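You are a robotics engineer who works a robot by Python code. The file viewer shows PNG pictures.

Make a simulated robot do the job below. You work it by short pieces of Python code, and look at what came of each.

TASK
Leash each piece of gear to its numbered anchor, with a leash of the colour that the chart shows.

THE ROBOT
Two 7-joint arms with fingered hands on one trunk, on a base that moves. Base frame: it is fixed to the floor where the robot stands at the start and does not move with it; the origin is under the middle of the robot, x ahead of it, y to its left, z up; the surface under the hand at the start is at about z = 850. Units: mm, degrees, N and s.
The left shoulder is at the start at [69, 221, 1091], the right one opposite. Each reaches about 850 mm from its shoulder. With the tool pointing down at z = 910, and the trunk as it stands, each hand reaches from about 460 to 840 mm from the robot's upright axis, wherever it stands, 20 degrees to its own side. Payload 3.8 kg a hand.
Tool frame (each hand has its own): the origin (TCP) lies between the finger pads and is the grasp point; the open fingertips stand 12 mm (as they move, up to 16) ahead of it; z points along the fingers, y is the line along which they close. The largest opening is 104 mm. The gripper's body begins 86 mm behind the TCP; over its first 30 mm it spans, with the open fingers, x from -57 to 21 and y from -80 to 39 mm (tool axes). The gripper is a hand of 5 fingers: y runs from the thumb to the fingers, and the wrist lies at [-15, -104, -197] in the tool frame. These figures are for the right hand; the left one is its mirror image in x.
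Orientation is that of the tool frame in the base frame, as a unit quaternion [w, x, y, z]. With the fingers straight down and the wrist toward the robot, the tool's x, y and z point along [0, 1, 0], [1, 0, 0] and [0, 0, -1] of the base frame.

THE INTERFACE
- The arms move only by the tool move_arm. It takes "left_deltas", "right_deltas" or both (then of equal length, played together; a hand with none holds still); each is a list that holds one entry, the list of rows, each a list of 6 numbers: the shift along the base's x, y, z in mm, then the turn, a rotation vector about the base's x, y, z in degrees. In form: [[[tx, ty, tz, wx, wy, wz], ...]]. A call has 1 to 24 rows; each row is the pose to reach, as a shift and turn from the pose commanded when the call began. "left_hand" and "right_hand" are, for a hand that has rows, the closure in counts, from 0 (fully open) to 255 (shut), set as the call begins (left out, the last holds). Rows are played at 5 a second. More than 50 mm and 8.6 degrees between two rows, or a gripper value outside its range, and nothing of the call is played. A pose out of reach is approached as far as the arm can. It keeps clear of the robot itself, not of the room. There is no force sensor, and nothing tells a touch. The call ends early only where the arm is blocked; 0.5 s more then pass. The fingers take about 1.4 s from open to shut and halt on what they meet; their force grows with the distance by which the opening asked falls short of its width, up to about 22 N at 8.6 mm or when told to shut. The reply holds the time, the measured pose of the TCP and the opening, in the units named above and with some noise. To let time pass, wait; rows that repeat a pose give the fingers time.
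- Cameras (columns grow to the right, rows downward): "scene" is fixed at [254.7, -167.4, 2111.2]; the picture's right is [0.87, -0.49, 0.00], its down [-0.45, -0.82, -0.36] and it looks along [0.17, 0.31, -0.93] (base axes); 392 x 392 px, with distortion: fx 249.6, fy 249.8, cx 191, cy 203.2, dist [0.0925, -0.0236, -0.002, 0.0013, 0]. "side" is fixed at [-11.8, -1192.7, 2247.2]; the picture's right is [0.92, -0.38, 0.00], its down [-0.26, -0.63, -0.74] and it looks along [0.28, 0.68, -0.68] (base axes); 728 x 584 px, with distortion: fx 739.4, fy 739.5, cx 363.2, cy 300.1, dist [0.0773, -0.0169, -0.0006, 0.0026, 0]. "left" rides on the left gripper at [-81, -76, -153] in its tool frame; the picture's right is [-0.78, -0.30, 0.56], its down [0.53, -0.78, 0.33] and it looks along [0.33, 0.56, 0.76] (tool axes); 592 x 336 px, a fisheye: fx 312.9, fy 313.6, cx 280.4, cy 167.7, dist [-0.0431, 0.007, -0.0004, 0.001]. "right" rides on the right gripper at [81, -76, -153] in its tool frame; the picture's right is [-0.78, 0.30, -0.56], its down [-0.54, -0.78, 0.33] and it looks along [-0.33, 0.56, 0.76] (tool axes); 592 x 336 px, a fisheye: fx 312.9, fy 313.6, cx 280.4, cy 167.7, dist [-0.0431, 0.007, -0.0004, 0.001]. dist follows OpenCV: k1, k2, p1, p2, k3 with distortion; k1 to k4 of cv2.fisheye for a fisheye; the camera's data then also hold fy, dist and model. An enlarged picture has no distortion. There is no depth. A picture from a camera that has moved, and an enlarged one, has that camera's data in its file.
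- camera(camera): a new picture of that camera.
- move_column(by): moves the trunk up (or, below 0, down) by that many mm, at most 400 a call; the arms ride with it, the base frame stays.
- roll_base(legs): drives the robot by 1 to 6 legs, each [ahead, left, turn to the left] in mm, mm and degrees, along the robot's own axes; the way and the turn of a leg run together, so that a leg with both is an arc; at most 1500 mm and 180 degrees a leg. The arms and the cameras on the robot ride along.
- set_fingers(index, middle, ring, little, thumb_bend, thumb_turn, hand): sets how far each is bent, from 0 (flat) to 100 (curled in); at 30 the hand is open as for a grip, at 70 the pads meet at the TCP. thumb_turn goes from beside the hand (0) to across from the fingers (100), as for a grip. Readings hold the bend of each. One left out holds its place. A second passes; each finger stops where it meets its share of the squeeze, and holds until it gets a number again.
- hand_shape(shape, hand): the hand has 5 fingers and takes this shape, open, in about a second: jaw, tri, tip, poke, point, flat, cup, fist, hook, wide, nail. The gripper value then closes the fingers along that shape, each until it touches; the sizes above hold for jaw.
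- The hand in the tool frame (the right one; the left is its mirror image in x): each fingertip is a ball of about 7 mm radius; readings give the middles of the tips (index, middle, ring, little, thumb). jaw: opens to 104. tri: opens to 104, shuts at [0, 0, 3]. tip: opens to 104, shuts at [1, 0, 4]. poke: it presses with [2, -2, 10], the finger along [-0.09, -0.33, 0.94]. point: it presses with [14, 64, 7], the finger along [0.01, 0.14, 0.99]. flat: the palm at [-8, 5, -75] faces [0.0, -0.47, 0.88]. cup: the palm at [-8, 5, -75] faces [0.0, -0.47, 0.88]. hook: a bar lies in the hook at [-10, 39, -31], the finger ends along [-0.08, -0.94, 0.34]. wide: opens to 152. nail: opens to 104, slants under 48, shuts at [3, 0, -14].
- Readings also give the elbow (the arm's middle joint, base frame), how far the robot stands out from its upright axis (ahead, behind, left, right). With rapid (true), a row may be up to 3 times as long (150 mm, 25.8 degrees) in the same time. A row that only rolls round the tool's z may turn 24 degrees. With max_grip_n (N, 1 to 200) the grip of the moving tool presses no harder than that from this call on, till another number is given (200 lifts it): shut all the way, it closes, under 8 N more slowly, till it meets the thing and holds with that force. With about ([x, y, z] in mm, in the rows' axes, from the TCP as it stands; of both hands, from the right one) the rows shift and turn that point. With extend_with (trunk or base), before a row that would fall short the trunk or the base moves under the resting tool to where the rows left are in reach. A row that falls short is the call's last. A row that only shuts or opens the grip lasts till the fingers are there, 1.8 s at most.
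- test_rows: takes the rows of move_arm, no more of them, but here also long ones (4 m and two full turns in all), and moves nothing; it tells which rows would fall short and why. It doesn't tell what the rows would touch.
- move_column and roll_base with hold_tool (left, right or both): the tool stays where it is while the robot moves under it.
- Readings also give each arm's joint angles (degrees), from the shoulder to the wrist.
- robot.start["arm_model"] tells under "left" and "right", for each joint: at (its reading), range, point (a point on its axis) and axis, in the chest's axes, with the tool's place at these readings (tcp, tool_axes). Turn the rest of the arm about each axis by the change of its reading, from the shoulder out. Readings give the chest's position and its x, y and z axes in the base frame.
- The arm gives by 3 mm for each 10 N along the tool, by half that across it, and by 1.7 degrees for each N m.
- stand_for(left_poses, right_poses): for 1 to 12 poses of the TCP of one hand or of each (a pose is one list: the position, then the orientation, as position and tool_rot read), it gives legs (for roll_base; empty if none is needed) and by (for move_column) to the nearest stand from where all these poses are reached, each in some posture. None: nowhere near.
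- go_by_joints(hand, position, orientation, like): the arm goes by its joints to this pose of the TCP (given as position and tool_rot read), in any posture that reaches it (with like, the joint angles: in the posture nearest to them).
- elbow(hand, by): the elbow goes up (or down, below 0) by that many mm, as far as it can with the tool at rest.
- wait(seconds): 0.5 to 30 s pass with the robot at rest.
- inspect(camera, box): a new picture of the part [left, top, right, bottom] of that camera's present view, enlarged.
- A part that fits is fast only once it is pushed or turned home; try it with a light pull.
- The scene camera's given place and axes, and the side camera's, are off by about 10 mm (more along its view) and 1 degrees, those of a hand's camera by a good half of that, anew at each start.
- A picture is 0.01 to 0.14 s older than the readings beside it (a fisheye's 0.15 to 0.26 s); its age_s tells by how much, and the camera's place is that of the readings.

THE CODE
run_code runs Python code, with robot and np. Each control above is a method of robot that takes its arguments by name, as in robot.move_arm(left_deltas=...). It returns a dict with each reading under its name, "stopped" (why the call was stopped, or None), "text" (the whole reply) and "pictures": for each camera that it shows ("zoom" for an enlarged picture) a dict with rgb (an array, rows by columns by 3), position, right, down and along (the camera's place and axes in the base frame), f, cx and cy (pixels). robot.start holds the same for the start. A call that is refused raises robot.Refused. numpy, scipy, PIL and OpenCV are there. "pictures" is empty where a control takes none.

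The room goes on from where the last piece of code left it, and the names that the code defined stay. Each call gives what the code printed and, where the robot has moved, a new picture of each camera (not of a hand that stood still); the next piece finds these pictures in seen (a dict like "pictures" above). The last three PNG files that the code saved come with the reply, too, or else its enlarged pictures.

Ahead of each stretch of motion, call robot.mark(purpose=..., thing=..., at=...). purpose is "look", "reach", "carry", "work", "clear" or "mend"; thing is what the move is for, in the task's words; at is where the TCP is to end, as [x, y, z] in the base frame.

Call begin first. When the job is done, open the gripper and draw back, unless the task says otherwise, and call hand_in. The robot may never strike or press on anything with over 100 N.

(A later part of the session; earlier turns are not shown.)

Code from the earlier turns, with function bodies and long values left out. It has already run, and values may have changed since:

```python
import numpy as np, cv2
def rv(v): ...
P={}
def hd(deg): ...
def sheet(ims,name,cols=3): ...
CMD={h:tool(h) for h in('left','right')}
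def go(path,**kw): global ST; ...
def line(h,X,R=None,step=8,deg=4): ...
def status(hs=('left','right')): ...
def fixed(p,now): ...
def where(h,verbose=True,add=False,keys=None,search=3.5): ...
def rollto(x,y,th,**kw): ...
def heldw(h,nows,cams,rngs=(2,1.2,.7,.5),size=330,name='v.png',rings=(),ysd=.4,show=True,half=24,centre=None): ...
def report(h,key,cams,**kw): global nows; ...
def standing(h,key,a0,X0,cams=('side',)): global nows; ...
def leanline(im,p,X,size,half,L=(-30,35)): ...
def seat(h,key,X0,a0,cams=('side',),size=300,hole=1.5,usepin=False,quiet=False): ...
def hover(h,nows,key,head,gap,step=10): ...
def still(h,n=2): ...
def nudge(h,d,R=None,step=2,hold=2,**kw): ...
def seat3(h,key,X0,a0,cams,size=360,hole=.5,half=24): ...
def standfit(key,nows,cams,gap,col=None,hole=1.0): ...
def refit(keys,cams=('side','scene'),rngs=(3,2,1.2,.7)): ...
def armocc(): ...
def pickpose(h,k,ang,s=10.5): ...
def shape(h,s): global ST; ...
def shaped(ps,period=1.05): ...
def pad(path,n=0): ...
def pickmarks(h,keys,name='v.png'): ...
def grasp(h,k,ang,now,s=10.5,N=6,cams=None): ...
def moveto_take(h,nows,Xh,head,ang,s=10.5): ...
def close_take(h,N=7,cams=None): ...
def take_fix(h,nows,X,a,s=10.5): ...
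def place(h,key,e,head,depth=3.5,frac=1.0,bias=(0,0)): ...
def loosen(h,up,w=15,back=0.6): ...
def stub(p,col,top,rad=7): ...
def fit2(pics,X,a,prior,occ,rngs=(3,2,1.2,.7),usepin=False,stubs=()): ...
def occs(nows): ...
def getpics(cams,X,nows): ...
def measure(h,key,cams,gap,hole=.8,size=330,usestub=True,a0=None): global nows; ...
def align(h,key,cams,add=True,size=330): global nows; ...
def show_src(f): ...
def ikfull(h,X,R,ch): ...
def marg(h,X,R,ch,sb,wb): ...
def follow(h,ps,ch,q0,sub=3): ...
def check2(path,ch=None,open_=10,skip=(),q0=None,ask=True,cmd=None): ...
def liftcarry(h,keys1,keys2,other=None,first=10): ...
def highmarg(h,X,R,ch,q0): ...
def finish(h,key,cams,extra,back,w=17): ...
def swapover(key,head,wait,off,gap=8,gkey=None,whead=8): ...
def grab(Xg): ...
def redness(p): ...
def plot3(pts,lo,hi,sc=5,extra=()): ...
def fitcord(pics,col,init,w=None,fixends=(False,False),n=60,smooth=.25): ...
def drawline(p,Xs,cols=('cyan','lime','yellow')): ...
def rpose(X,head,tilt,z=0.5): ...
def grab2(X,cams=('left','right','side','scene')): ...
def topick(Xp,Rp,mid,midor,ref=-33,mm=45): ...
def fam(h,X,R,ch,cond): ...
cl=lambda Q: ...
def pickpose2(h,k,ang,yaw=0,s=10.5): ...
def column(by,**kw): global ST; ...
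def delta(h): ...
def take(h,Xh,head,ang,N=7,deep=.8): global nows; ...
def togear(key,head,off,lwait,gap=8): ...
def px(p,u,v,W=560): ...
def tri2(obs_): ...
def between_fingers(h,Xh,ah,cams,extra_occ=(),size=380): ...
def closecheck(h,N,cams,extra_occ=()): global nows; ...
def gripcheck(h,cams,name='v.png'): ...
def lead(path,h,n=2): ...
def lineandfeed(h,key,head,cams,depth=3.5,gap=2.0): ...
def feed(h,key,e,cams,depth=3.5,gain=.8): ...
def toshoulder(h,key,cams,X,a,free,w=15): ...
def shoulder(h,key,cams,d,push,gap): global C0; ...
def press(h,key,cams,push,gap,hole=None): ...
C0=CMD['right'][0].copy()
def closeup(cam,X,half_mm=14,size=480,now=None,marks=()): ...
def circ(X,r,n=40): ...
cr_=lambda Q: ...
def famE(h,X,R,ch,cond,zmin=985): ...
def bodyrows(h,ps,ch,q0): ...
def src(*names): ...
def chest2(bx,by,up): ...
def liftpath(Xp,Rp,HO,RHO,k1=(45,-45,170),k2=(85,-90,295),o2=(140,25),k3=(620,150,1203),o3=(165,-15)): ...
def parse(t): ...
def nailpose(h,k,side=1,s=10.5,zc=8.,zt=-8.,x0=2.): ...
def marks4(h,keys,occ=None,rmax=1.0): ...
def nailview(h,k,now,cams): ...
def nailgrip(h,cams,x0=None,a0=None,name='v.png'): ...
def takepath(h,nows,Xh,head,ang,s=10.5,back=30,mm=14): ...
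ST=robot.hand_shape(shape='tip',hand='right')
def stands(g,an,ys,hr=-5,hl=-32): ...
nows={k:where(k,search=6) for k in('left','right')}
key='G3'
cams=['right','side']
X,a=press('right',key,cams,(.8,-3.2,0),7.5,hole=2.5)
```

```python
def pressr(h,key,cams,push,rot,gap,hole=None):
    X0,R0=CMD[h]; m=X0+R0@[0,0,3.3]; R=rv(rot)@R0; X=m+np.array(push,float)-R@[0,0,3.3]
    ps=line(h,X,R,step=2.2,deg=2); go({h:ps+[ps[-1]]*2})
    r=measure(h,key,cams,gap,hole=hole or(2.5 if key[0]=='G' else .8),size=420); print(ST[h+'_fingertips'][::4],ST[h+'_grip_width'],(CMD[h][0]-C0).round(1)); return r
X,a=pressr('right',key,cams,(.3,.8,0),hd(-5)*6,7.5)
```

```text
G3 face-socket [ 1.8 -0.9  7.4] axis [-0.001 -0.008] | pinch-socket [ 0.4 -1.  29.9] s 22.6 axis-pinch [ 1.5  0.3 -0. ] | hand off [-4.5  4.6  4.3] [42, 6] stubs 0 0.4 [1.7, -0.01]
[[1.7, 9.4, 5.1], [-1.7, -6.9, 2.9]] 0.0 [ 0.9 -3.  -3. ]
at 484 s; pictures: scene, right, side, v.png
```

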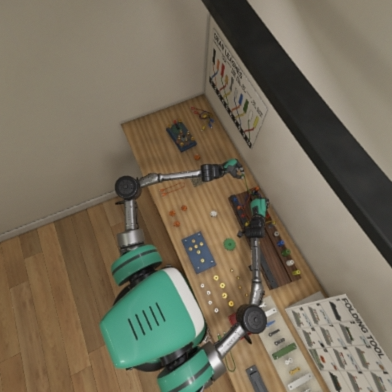

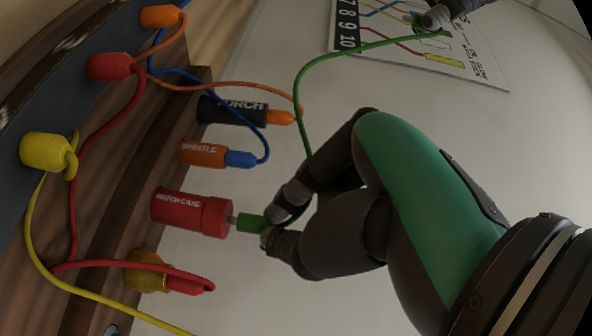

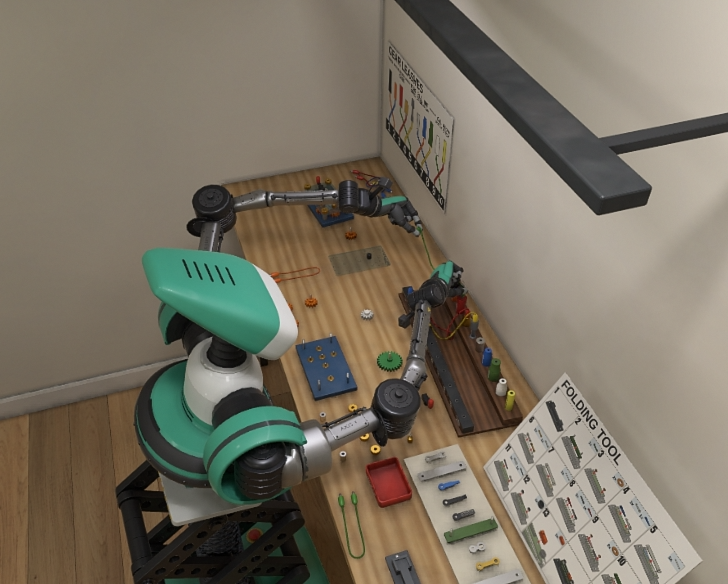

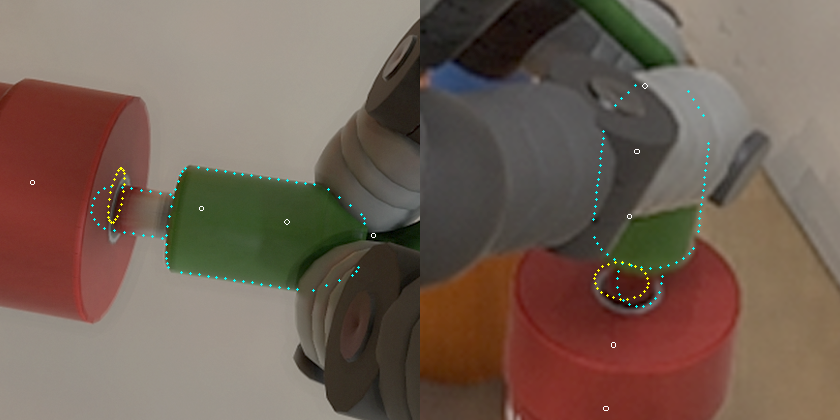

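```python
X,a=pressr('right',key,cams,(.5,-.3,-6),(0,0,0),5)
```

```text
G3 face-socket [ 1.7 -0.2  4.8] axis [-0.027 -0.008] | pinch-socket [-1.7 -1.4 27. ] s 22.1 axis-pinch [ 4.   1.3 -0.1] | hand off [-7.   4.5  7.3] [41, 7] stubs 0 0.38 [0.62, -0.01]
[[1.7, 9.4, 5.1], [-4.1, -7.2, 2.9]] 0.0 [ 1.4 -3.3 -9. ]
at 485 s; pictures: scene, side, v.png
```

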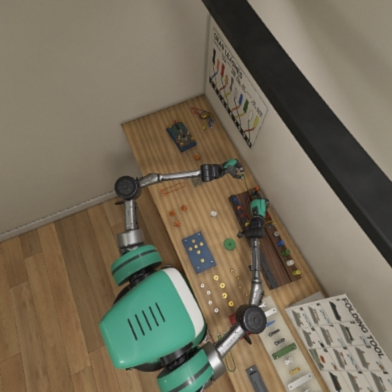

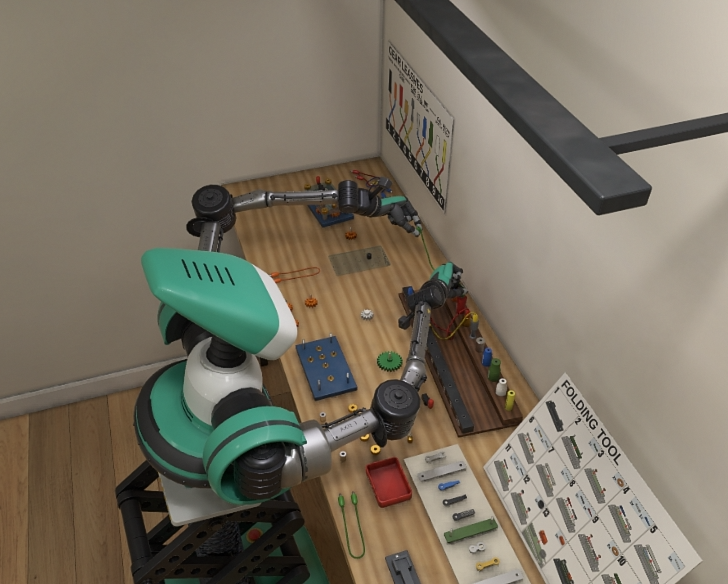

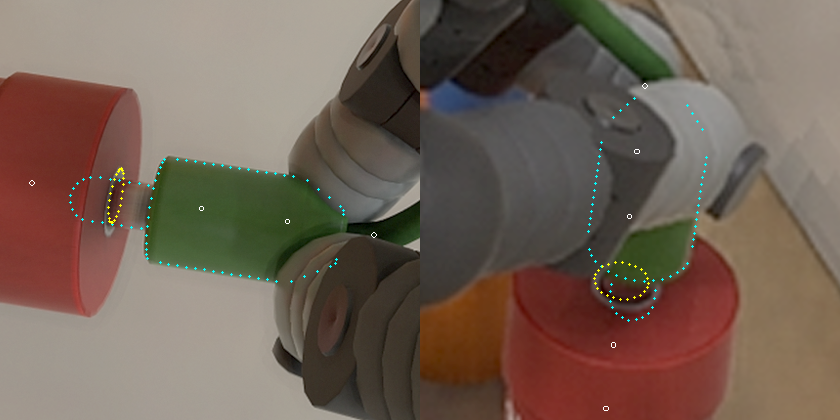

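```python
X,a=pressr('right',key,cams,(2.2,0,-5.5),(0,0,0),1)
```

```text
G3 face-socket [ 2.2 -1.2  0.6] axis [ 0.03  -0.026] | pinch-socket [ 1.7 -0.5 25.6] s 25.0 axis-pinch [-0.3 -0.  -0. ] | hand off [-5.8  5.4 11.4] [32, 0] stubs 0 0.45 [1.71, 0.02]
[[1.7, 9.4, 5.1], [-4.0, -7.5, 2.0]] 0.0 [  3.6  -3.3 -14.5]
at 486 s; pictures: scene, side, v.png
```

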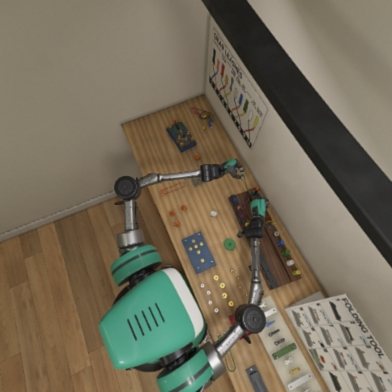

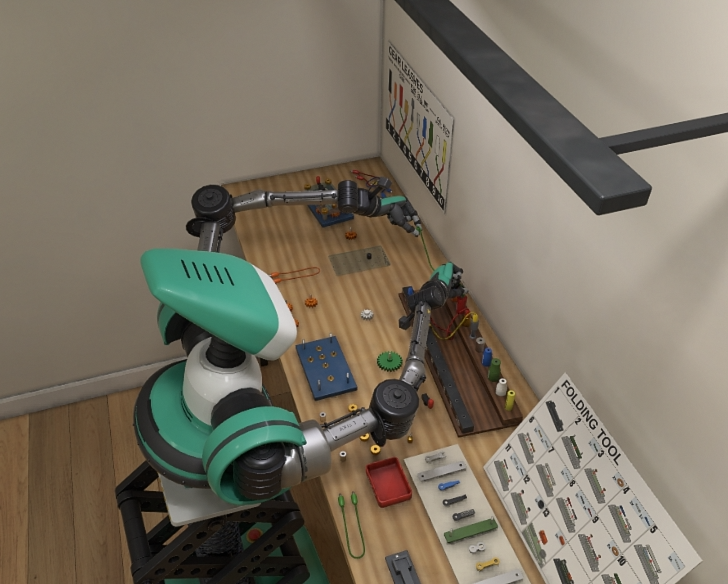

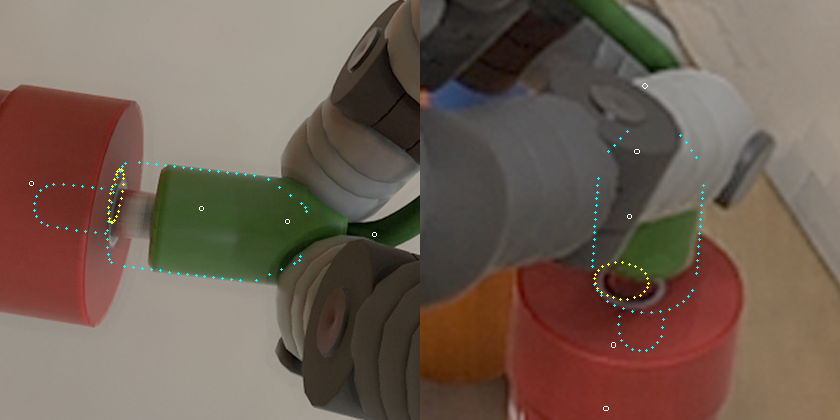

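```python
X,a=measure('right',key,cams,5,hole=2.5,size=520)
ims=[closeup('right',P[key]+[0,0,-8],half_mm=42,size=640,now=nows['right'],marks=[(np.array([P[key]+[0,0,z] for z in range(-50,30,3)]),'white')]),closeup('side',P[key]+[0,0,-8],half_mm=42,size=640,marks=[(np.array([P[key]+[0,0,z] for z in range(-50,30,3)]),'white'),(circ(P[key],13),'yellow')])]
sheet(ims,'a.png',2); status(['right'])
```

```text
G3 face-socket [ 3.  -0.7  5.1] axis [-0.01  -0.038] | pinch-socket [ 1.7 -0.5 25.6] s 20.5 axis-pinch [ 1.5  0.5 -0. ] | hand off [-5.8  5.4 11.4] [39, 4] stubs 0 0.51 [1.51, 0.02]
right cmd [792.9  25.8 945.2] read off [-6.1  6.1 11.8] [-0.4 -0.4 -0.2] cam off [-5.5  4.8 11.1] [-0.3 -0.4 -0.2] w 0.0 q [95, -3, -83, 54, 44, -30, -22] elbow [422, -334, 1060]
at 486 s; pictures: v.png, a.png
```

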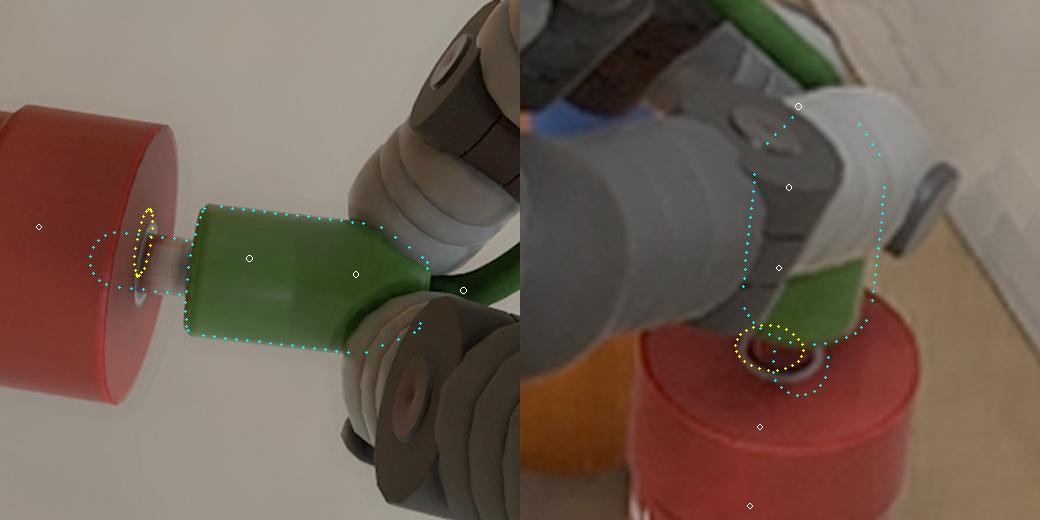

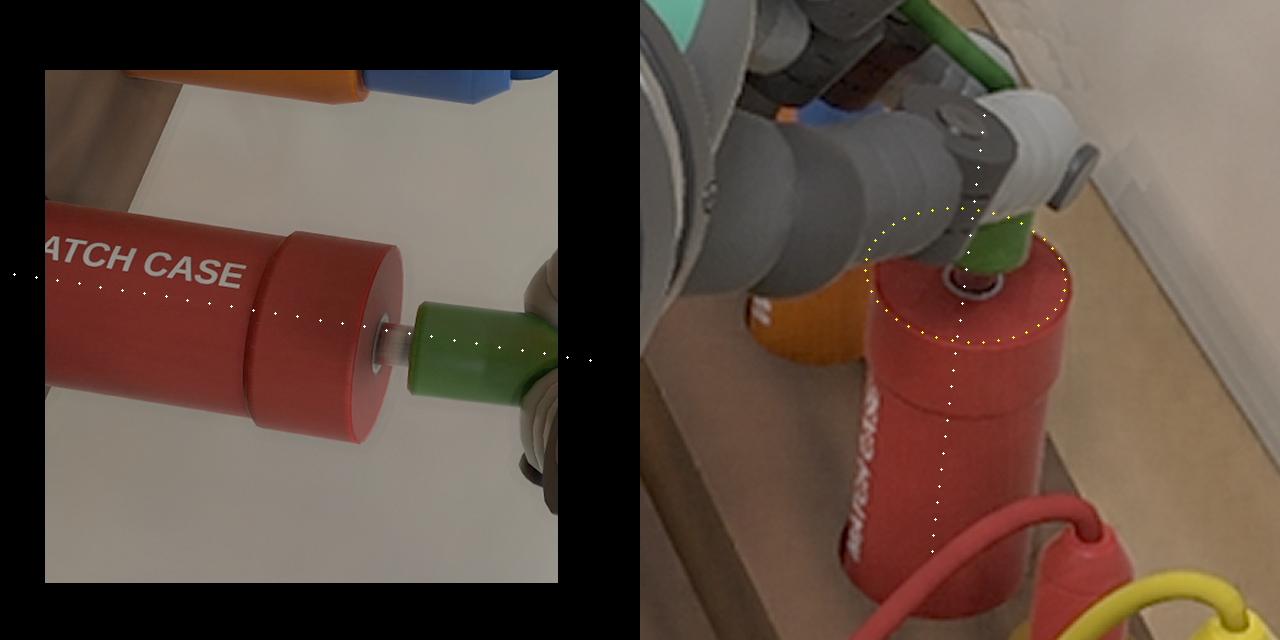

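```python
X,a=pressr('right',key,cams,(-2.6,-.3,-.5),hd(-5)*2.5,3)
```

```text
G3 face-socket [2.2 0.8 4.6] axis [-0.004 -0.078] | pinch-socket [-1.8  0.5 25. ] s 20.4 axis-pinch [ 4.1  1.9 -0.2] | hand off [-6.7  6.7 11.3] [39, 6] stubs 0 0.52 [0.91, 0.02]
[[1.0, 10.5, 5.5], [-5.0, -6.8, 1.5]] 0.0 [  1.   -3.7 -15. ]
at 487 s; pictures: scene, side, v.png
```

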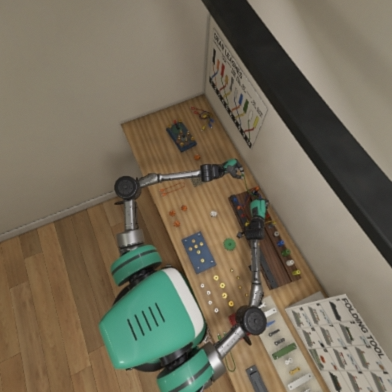

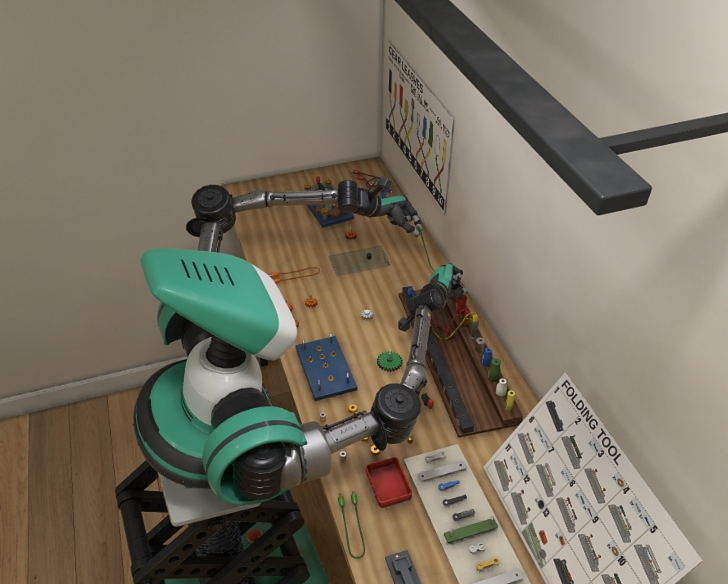

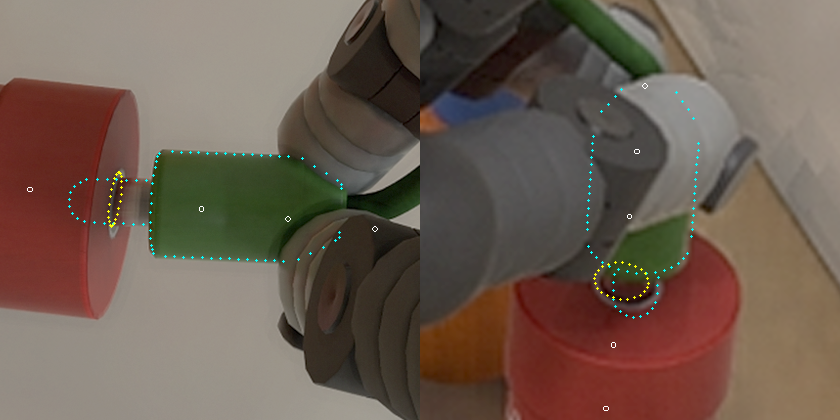

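```python
X,a=pressr('right',key,cams,(.8,-2.6,-.3),(0,0,0),3)
```

```text
G3 face-socket [ 2.5 -1.3  0.8] axis [0.    0.014] | pinch-socket [-0.4 -3.3 22. ] s 21.2 axis-pinch [2.9 1.7 0. ] | hand off [-6.2  5.5  8.6] [41, 2] stubs 0 0.36 [1.05, 0.01]
[[1.0, 10.5, 5.5], [-4.0, -6.0, 2.4]] 0.0 [  1.8  -6.3 -15.3]
at 488 s; pictures: scene, side, v.png
```

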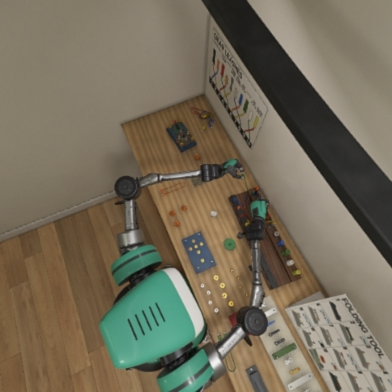

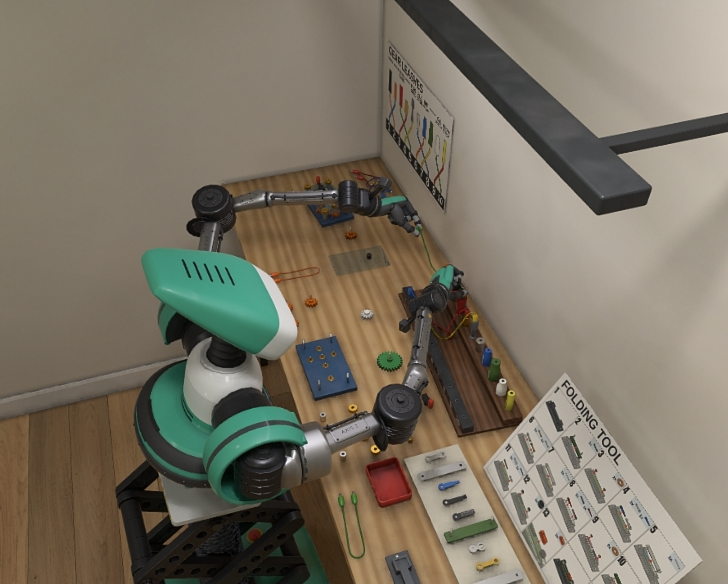

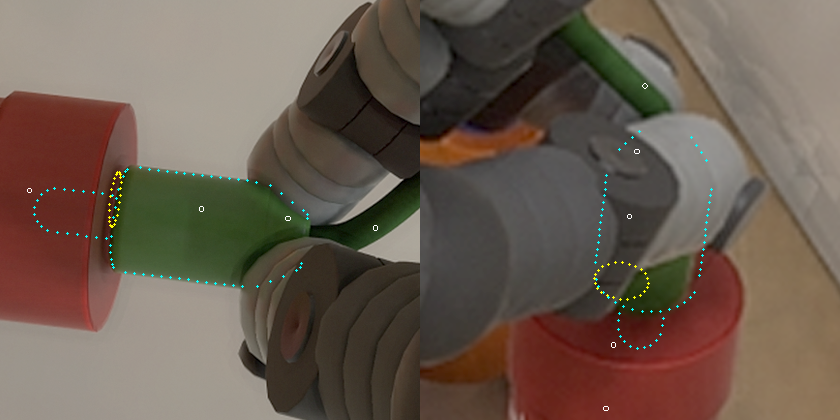

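```python
X,a=pressr('right',key,cams,(.4,-.2,-3.2),(0,0,0),0)
closeup('right',P[key]+[0,0,2],half_mm=16,size=560,now=nows['right'],marks=[(circ(P[key],6),'yellow')]).save('a.png')
```

```text
G3 face-socket [-2.3 -2.2  2. ] axis [0.041 0.034] | pinch-socket [-1.5 -2.9 22.2] s 20.1 axis-pinch [-1.7  0.1 -0.1] | hand off [-7.6  6.1 12. ] [39, 2] stubs 0 0.39 [3.69, -0.01]
[[1.0, 10.5, 5.5], [-4.0, -6.0, 2.4]] 0.0 [  2.2  -6.5 -18.5]
at 489 s; pictures: scene, side, v.png, a.png
```

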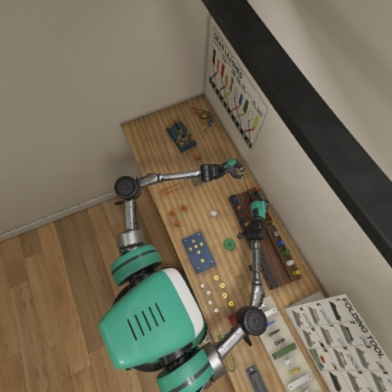

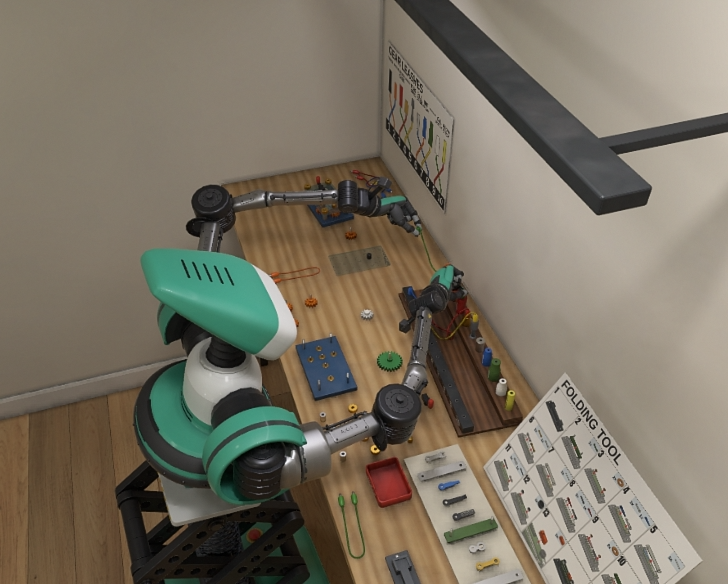

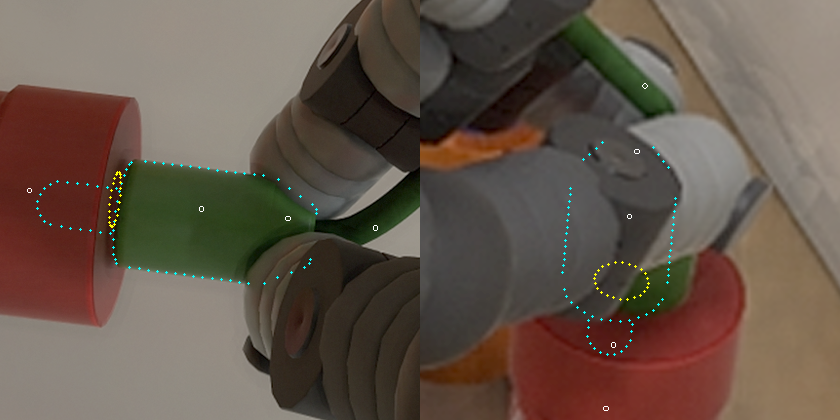

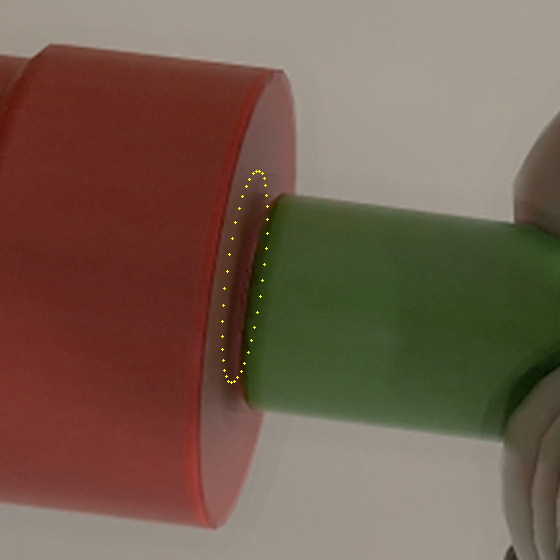

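```python
X,a=pressr('right',key,cams,(2.0,0,-.3),(0,0,0),1)
ims=[closeup('right',P[key]+[0,0,2],half_mm=16,size=560,now=nows['right'],marks=[(circ(P[key],6),'yellow')]),closeup('side',P[key]+[0,0,2],half_mm=18,size=560,marks=[(circ(P[key],6),'yellow')])]; sheet(ims,'a.png',2)
```

```text
G3 face-socket [ 4.7 -0.9 -0.1] axis [-0.017  0.021] | pinch-socket [ 0.3 -3.8 21. ] s 21.0 axis-pinch [ 4.7  2.4 -0. ] | hand off [-7.8  5.2 11.1] [39, 1] stubs 0 0.38 [-0.18, 0.01]
[[1.0, 10.5, 5.5], [-4.0, -6.0, 2.4]] 0.0 [  4.2  -6.5 -18.8]
at 489 s; pictures: scene, side, v.png, a.png
```

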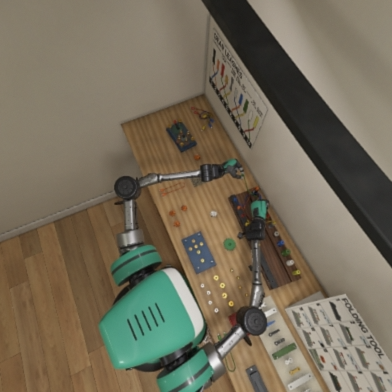

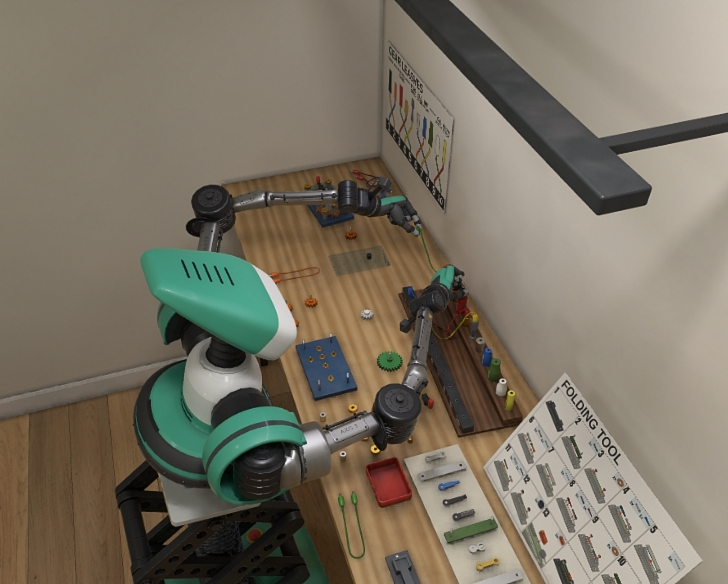

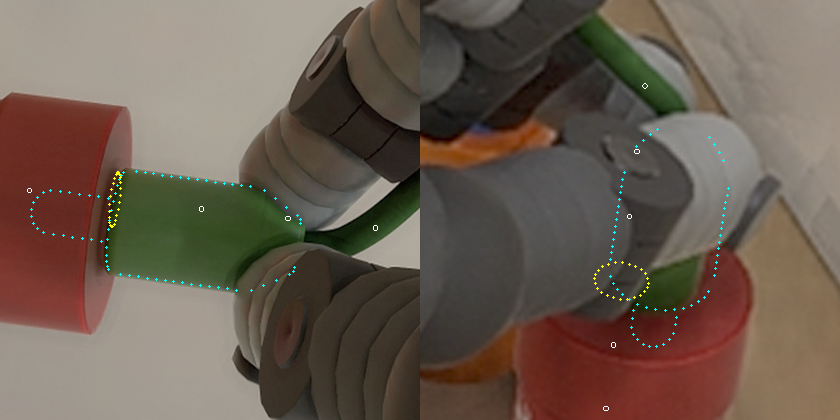

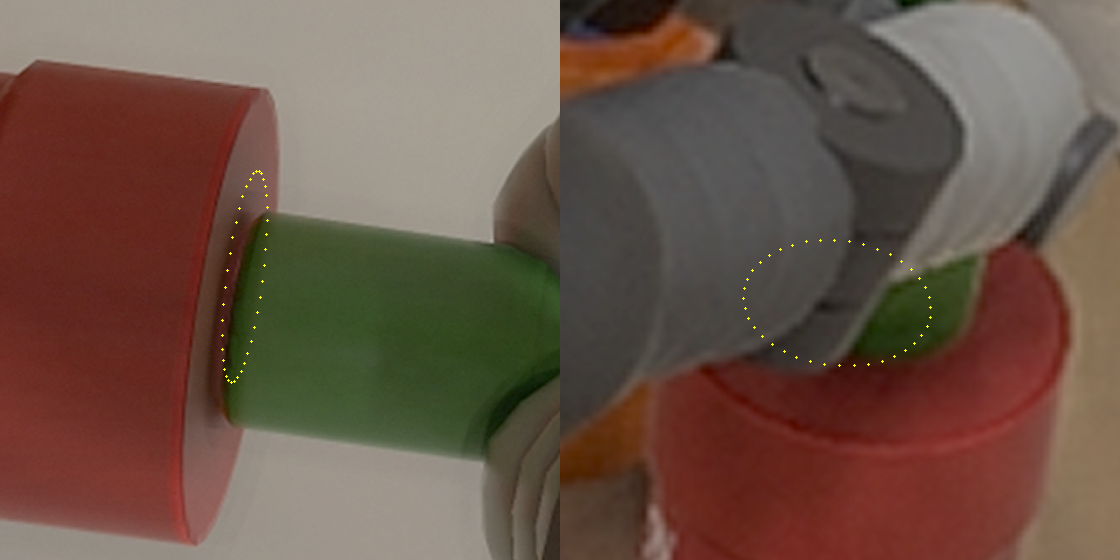

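```python
ims=[closeup('right',P[k]+[0,0,2],half_mm=16,size=480,now=nows['right'],marks=[(circ(P[k],6),'yellow')]) for k in('G1','G2','G4','A3','A4')]
ims.append(closeup('side',P['G5']+[0,0,2],half_mm=16,size=480,marks=[(circ(P['G5'],6),'yellow')]))
sheet([i for i in ims if i is not None],'a.png',3)
```

```text
at 489 s; pictures: a.png
```

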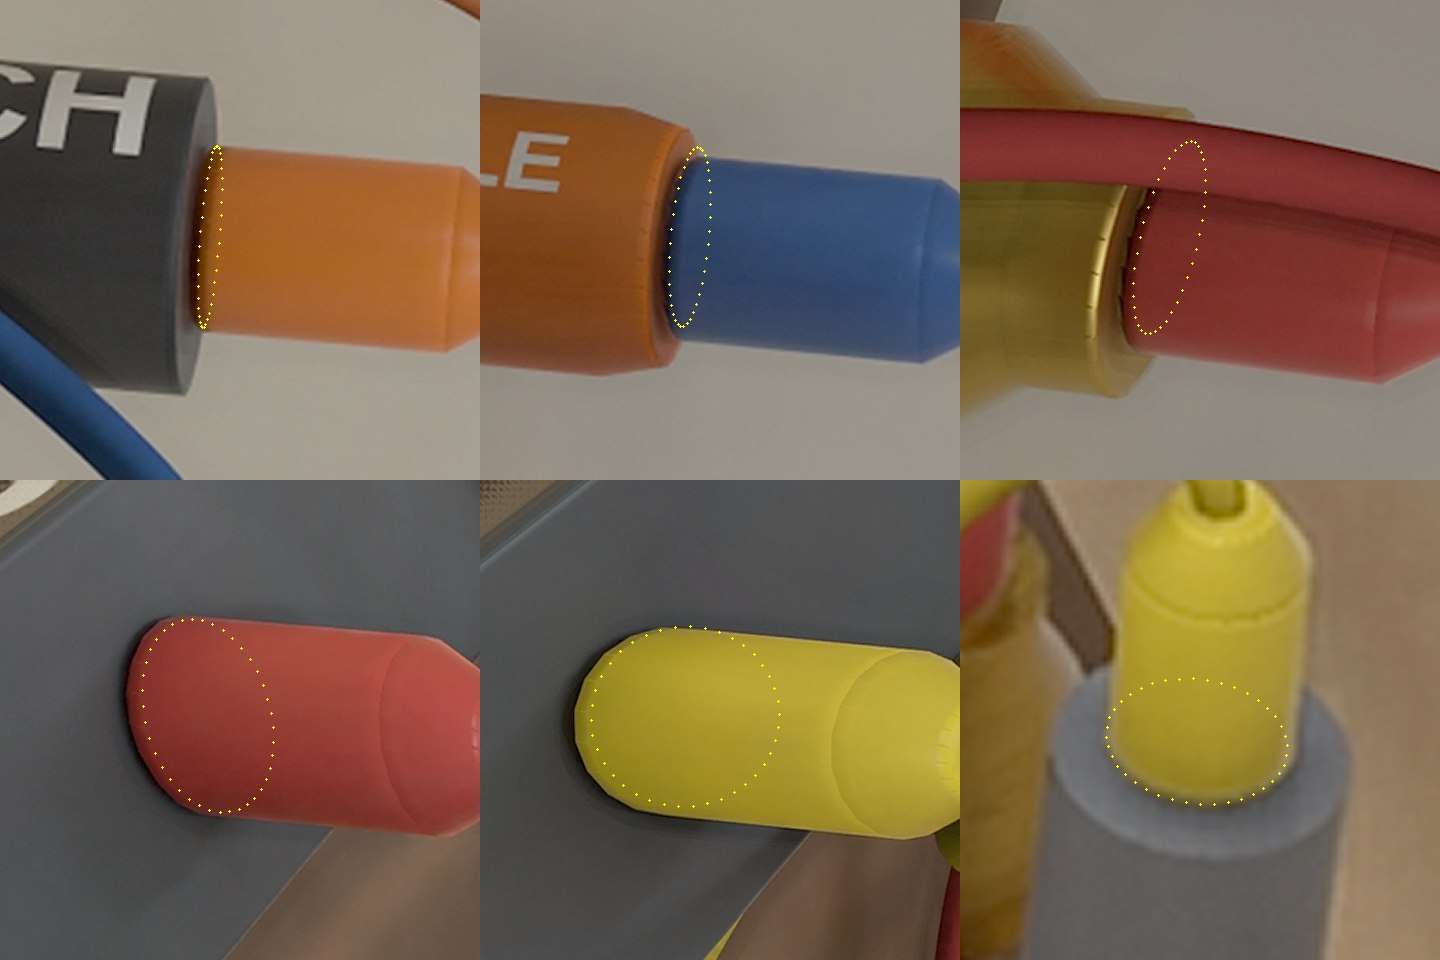

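```python
go({'right':line('right',CMD['right'][0]+[-1,1.2,-1.2],step=1.2)})
X,a=finish('right',key,cams,.3,np.array([-3,2.0,11.]),w=19)
ims=[closeup('right',P[key]+[0,0,2],half_mm=16,size=560,now=nows['right'],marks=[(circ(P[key],6),'yellow')]),closeup('side',P[key]+[0,0,2],half_mm=18,size=560,marks=[(circ(P[key],6),'yellow')])]; sheet(ims,'a.png',2)
```

```text
G3 face-socket [ 0.  -1.7  0.9] axis [-0.01   0.005] | pinch-socket [ 2.1 -4.3 20.8] s 19.9 axis-pinch [-1.9  2.5  0. ] | hand off [-2.   1.5  1.1] [55, 20] stubs 1 0.46 [0.86, 0.03]
at 493 s; pictures: scene, right, side, v.png, a.png
```

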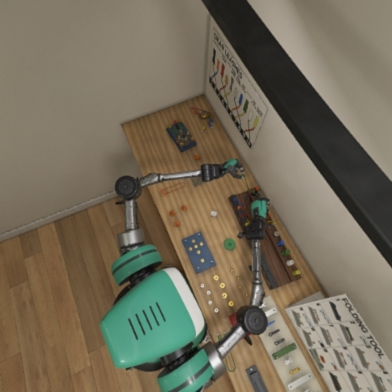

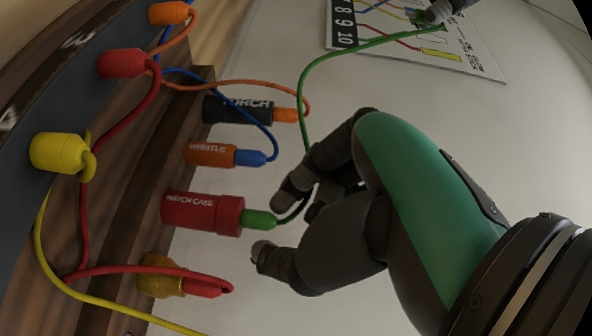

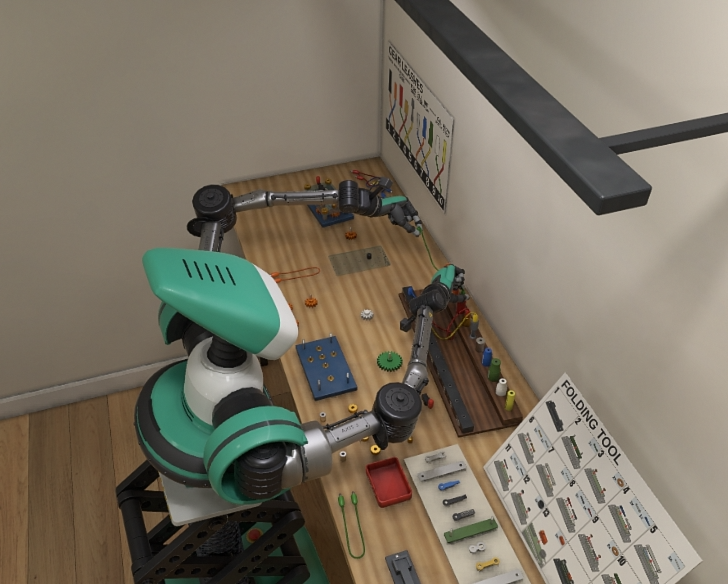

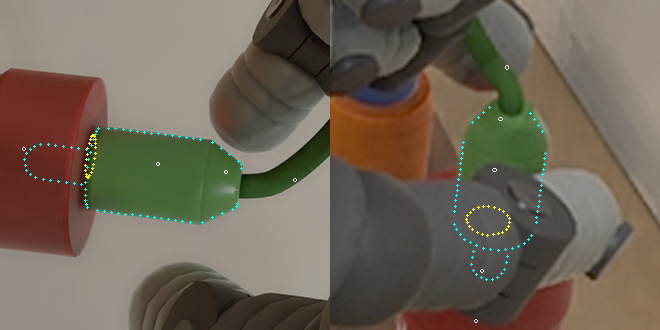

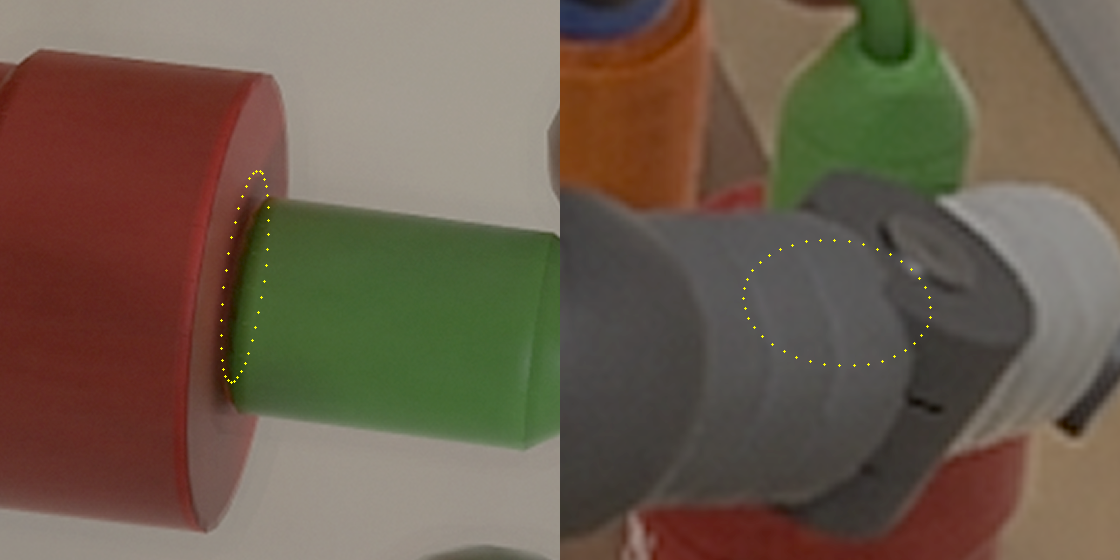

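```python
nl=where('left',search=6); offl=nl[0]-CMD['left'][0]
heldw('left',{'left':nl},['left','side','right'][:2],rngs=(3,2,1.2,.7)); print(delta('left'))
path=swapover('A5',-34,P['A5']*[1,1,0]+[-82,-185,1000],offl,gkey='G3')
```

```text
left located: off command [-3.7  7.3  3.1] [-0.01  0.44 -0.36] | camera place moved by [-0.48 -0.49  0.12 -0.01 -0.05 -0.  ] | marks 0 []
left plug: face [ 7.68  0.42 10.34] s 10.8 axis at [-0.1  1.1  2.9] angle -46.0 skew -3.8 | n [23, 29] rms 0.75 sd [0.16 0.09 0.12] bias [ 0.   -0.22]
-0.2
right 27 rows; margin 14 at 13 err 0.0 step 10 end q [99, 67, -81, 130, 74, -36, -44] elbow [278.0, -634.0, 1091.0] clear ((29.1, 'pG4', 'thumbIP'), 0) body 179
left 27 rows; margin 6 at 26 err 0.0 step 7 end q [-60, 140, 59, 118, 31, -73, 164] elbow [361.0, 233.0, 1152.0] clear ((9.3, 'pA4', 'ringPIP'), 24) body 199
between arms ((83.6, 'cam', 'ringPIP'), 24)
robot: every row is in reach
at 493 s; pictures: scene, side, v.png
```

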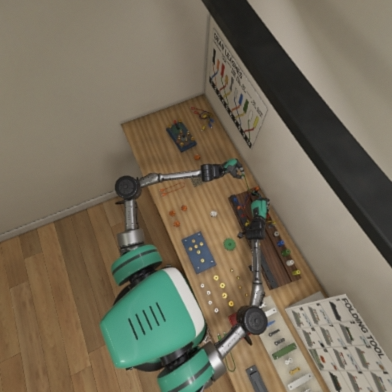

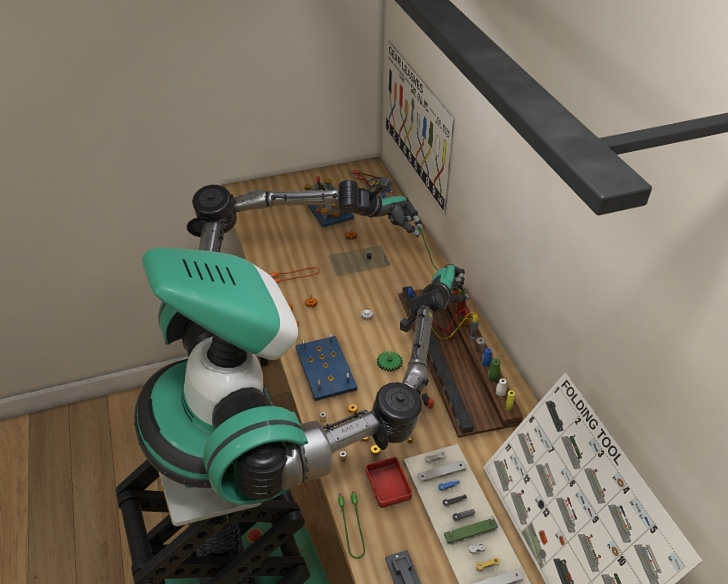

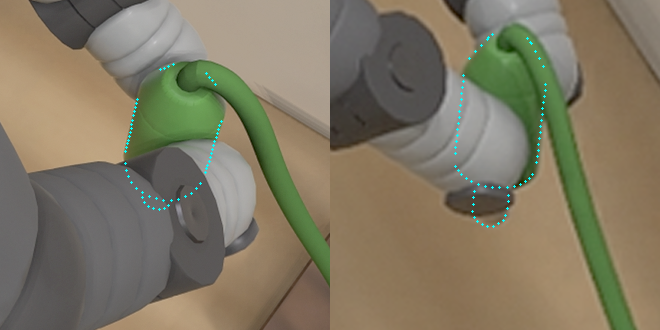

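```python
robot.mark(purpose='carry',thing='green leash plug to anchor 5',at=(P['A5']+[0,0,28]).round(1).tolist())
go(path); key='A5'; cams=['left','side','right']
e=align('left',key,cams,size=400)
```

```text
left located: off command [-3.6  5.7  1.3] [-0.09  0.68 -0.78] | camera place moved by [ 0.49 -0.42  1.22 -0.07 -0.08  0.04] | marks 6 [0.03 0.04 0.07 0.05 0.06 0.03]
left plug s 9.7 axis at [0.2 1.2 3.1] angle -45.6 skew -1.0 [25, 23, 19] 0.74 [-2.35, 0.01] | tip-socket [ 0.55 -0.86  6.89] [0.024 0.032]
at 499 s; pictures: scene, right, left, side, v.png
```

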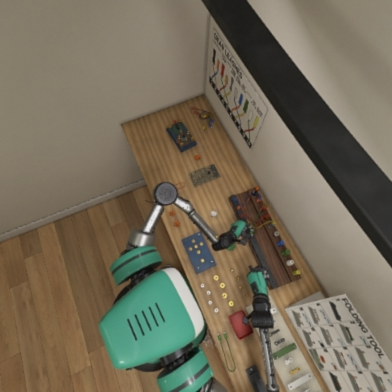

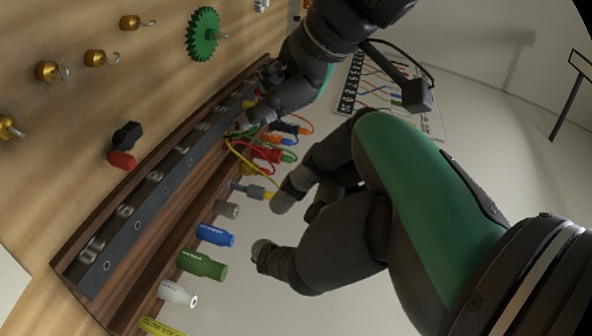

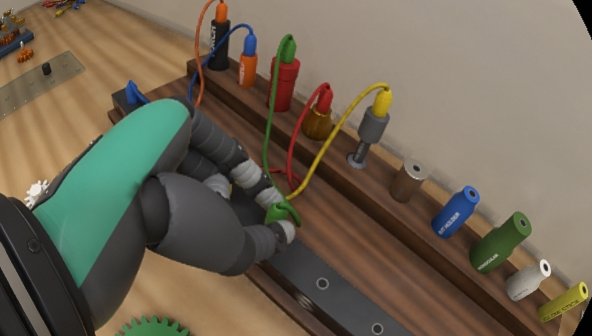

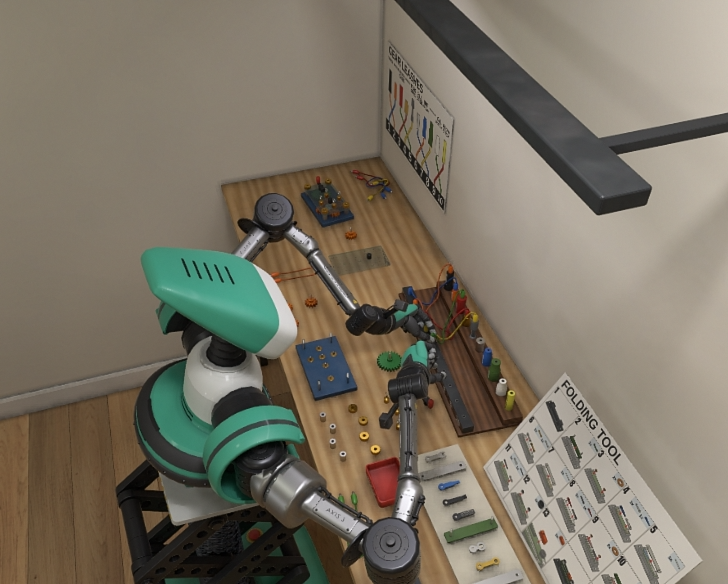

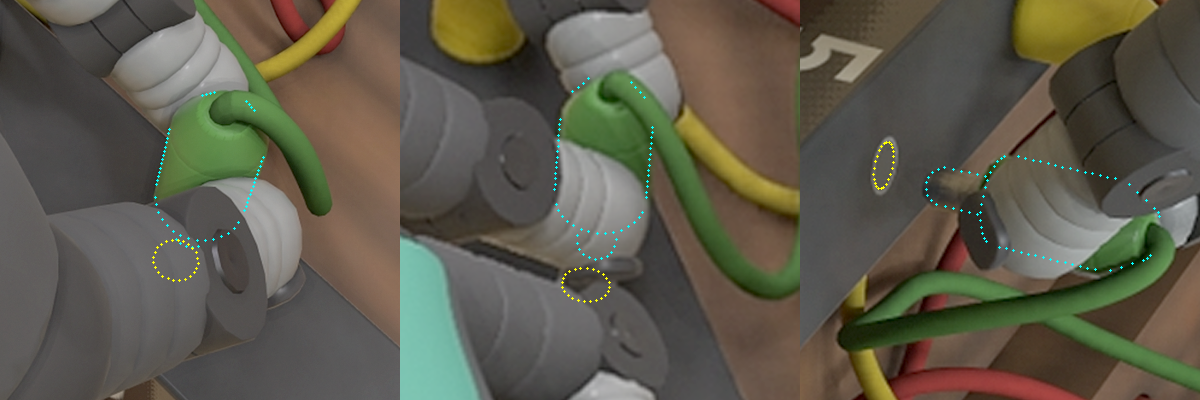

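```python
hover('left',nows,key,-34,2.4); e=align('left',key,cams,size=400)
```

```text
left located: off command [-2.9  6.2  1.4] [ 0.24  0.42 -0.58] | camera place moved by [ 0.66  0.52  0.08 -0.01 -0.06  0.05] | marks 5 [0.04 0.05 0.05 0.05 0.03]
left plug s 10.4 axis at [0.  1.7 3.3] angle -46.4 skew -0.6 [26, 17, 31] 0.76 [-2.63, 0.02] | tip-socket [1.24 1.13 1.83] [-0.003  0.019]
at 500 s; pictures: scene, left, side, v.png
```

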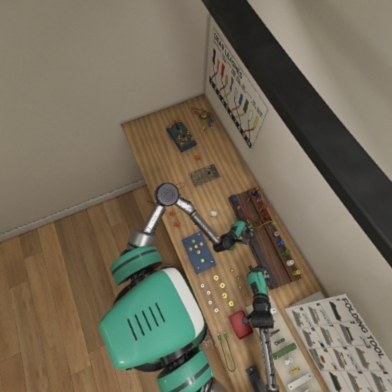

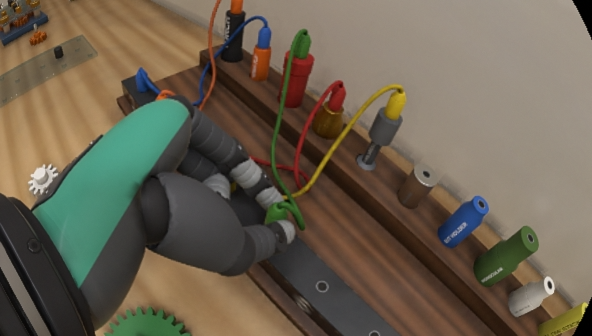

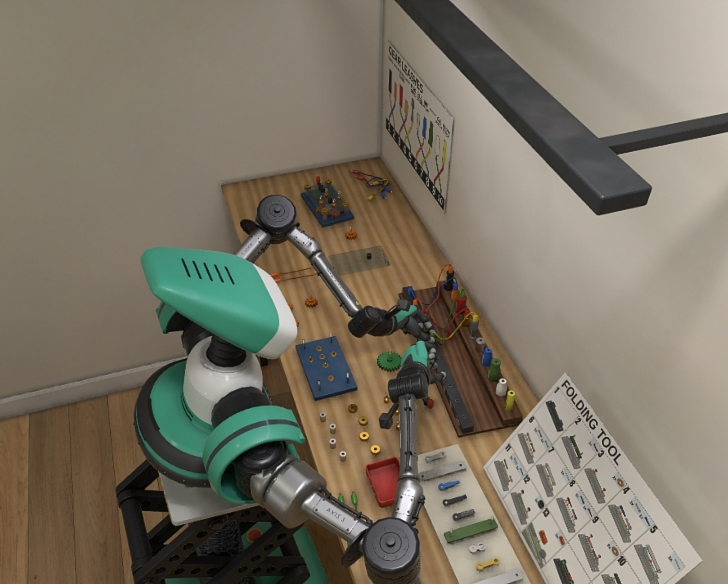

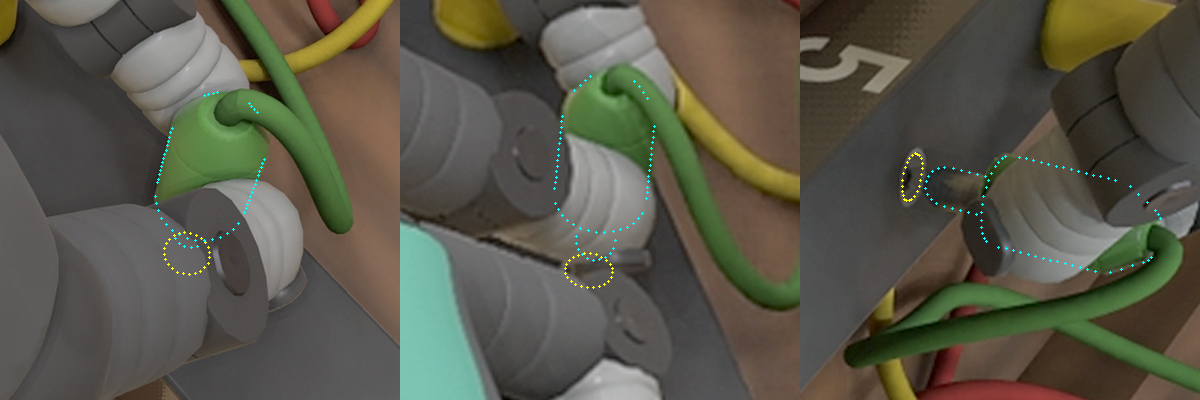

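```python
X,a=feed('left',key,np.array([1.0,.9,1.9]),cams,depth=3.6)
```

```text
A5 face-socket [-0.2  0.6  8.7] axis [-0.027 -0.012] | pinch-socket [-0.8 -0.1 18.4] s 9.6 axis-pinch [ 0.9  0.8 -0. ] | hand off [-3.6  6.9  3.1] [26, 20, 13] stubs 0 0.76 [-2.97, 0.07]
at 501 s; pictures: scene, left, side, v.png
```

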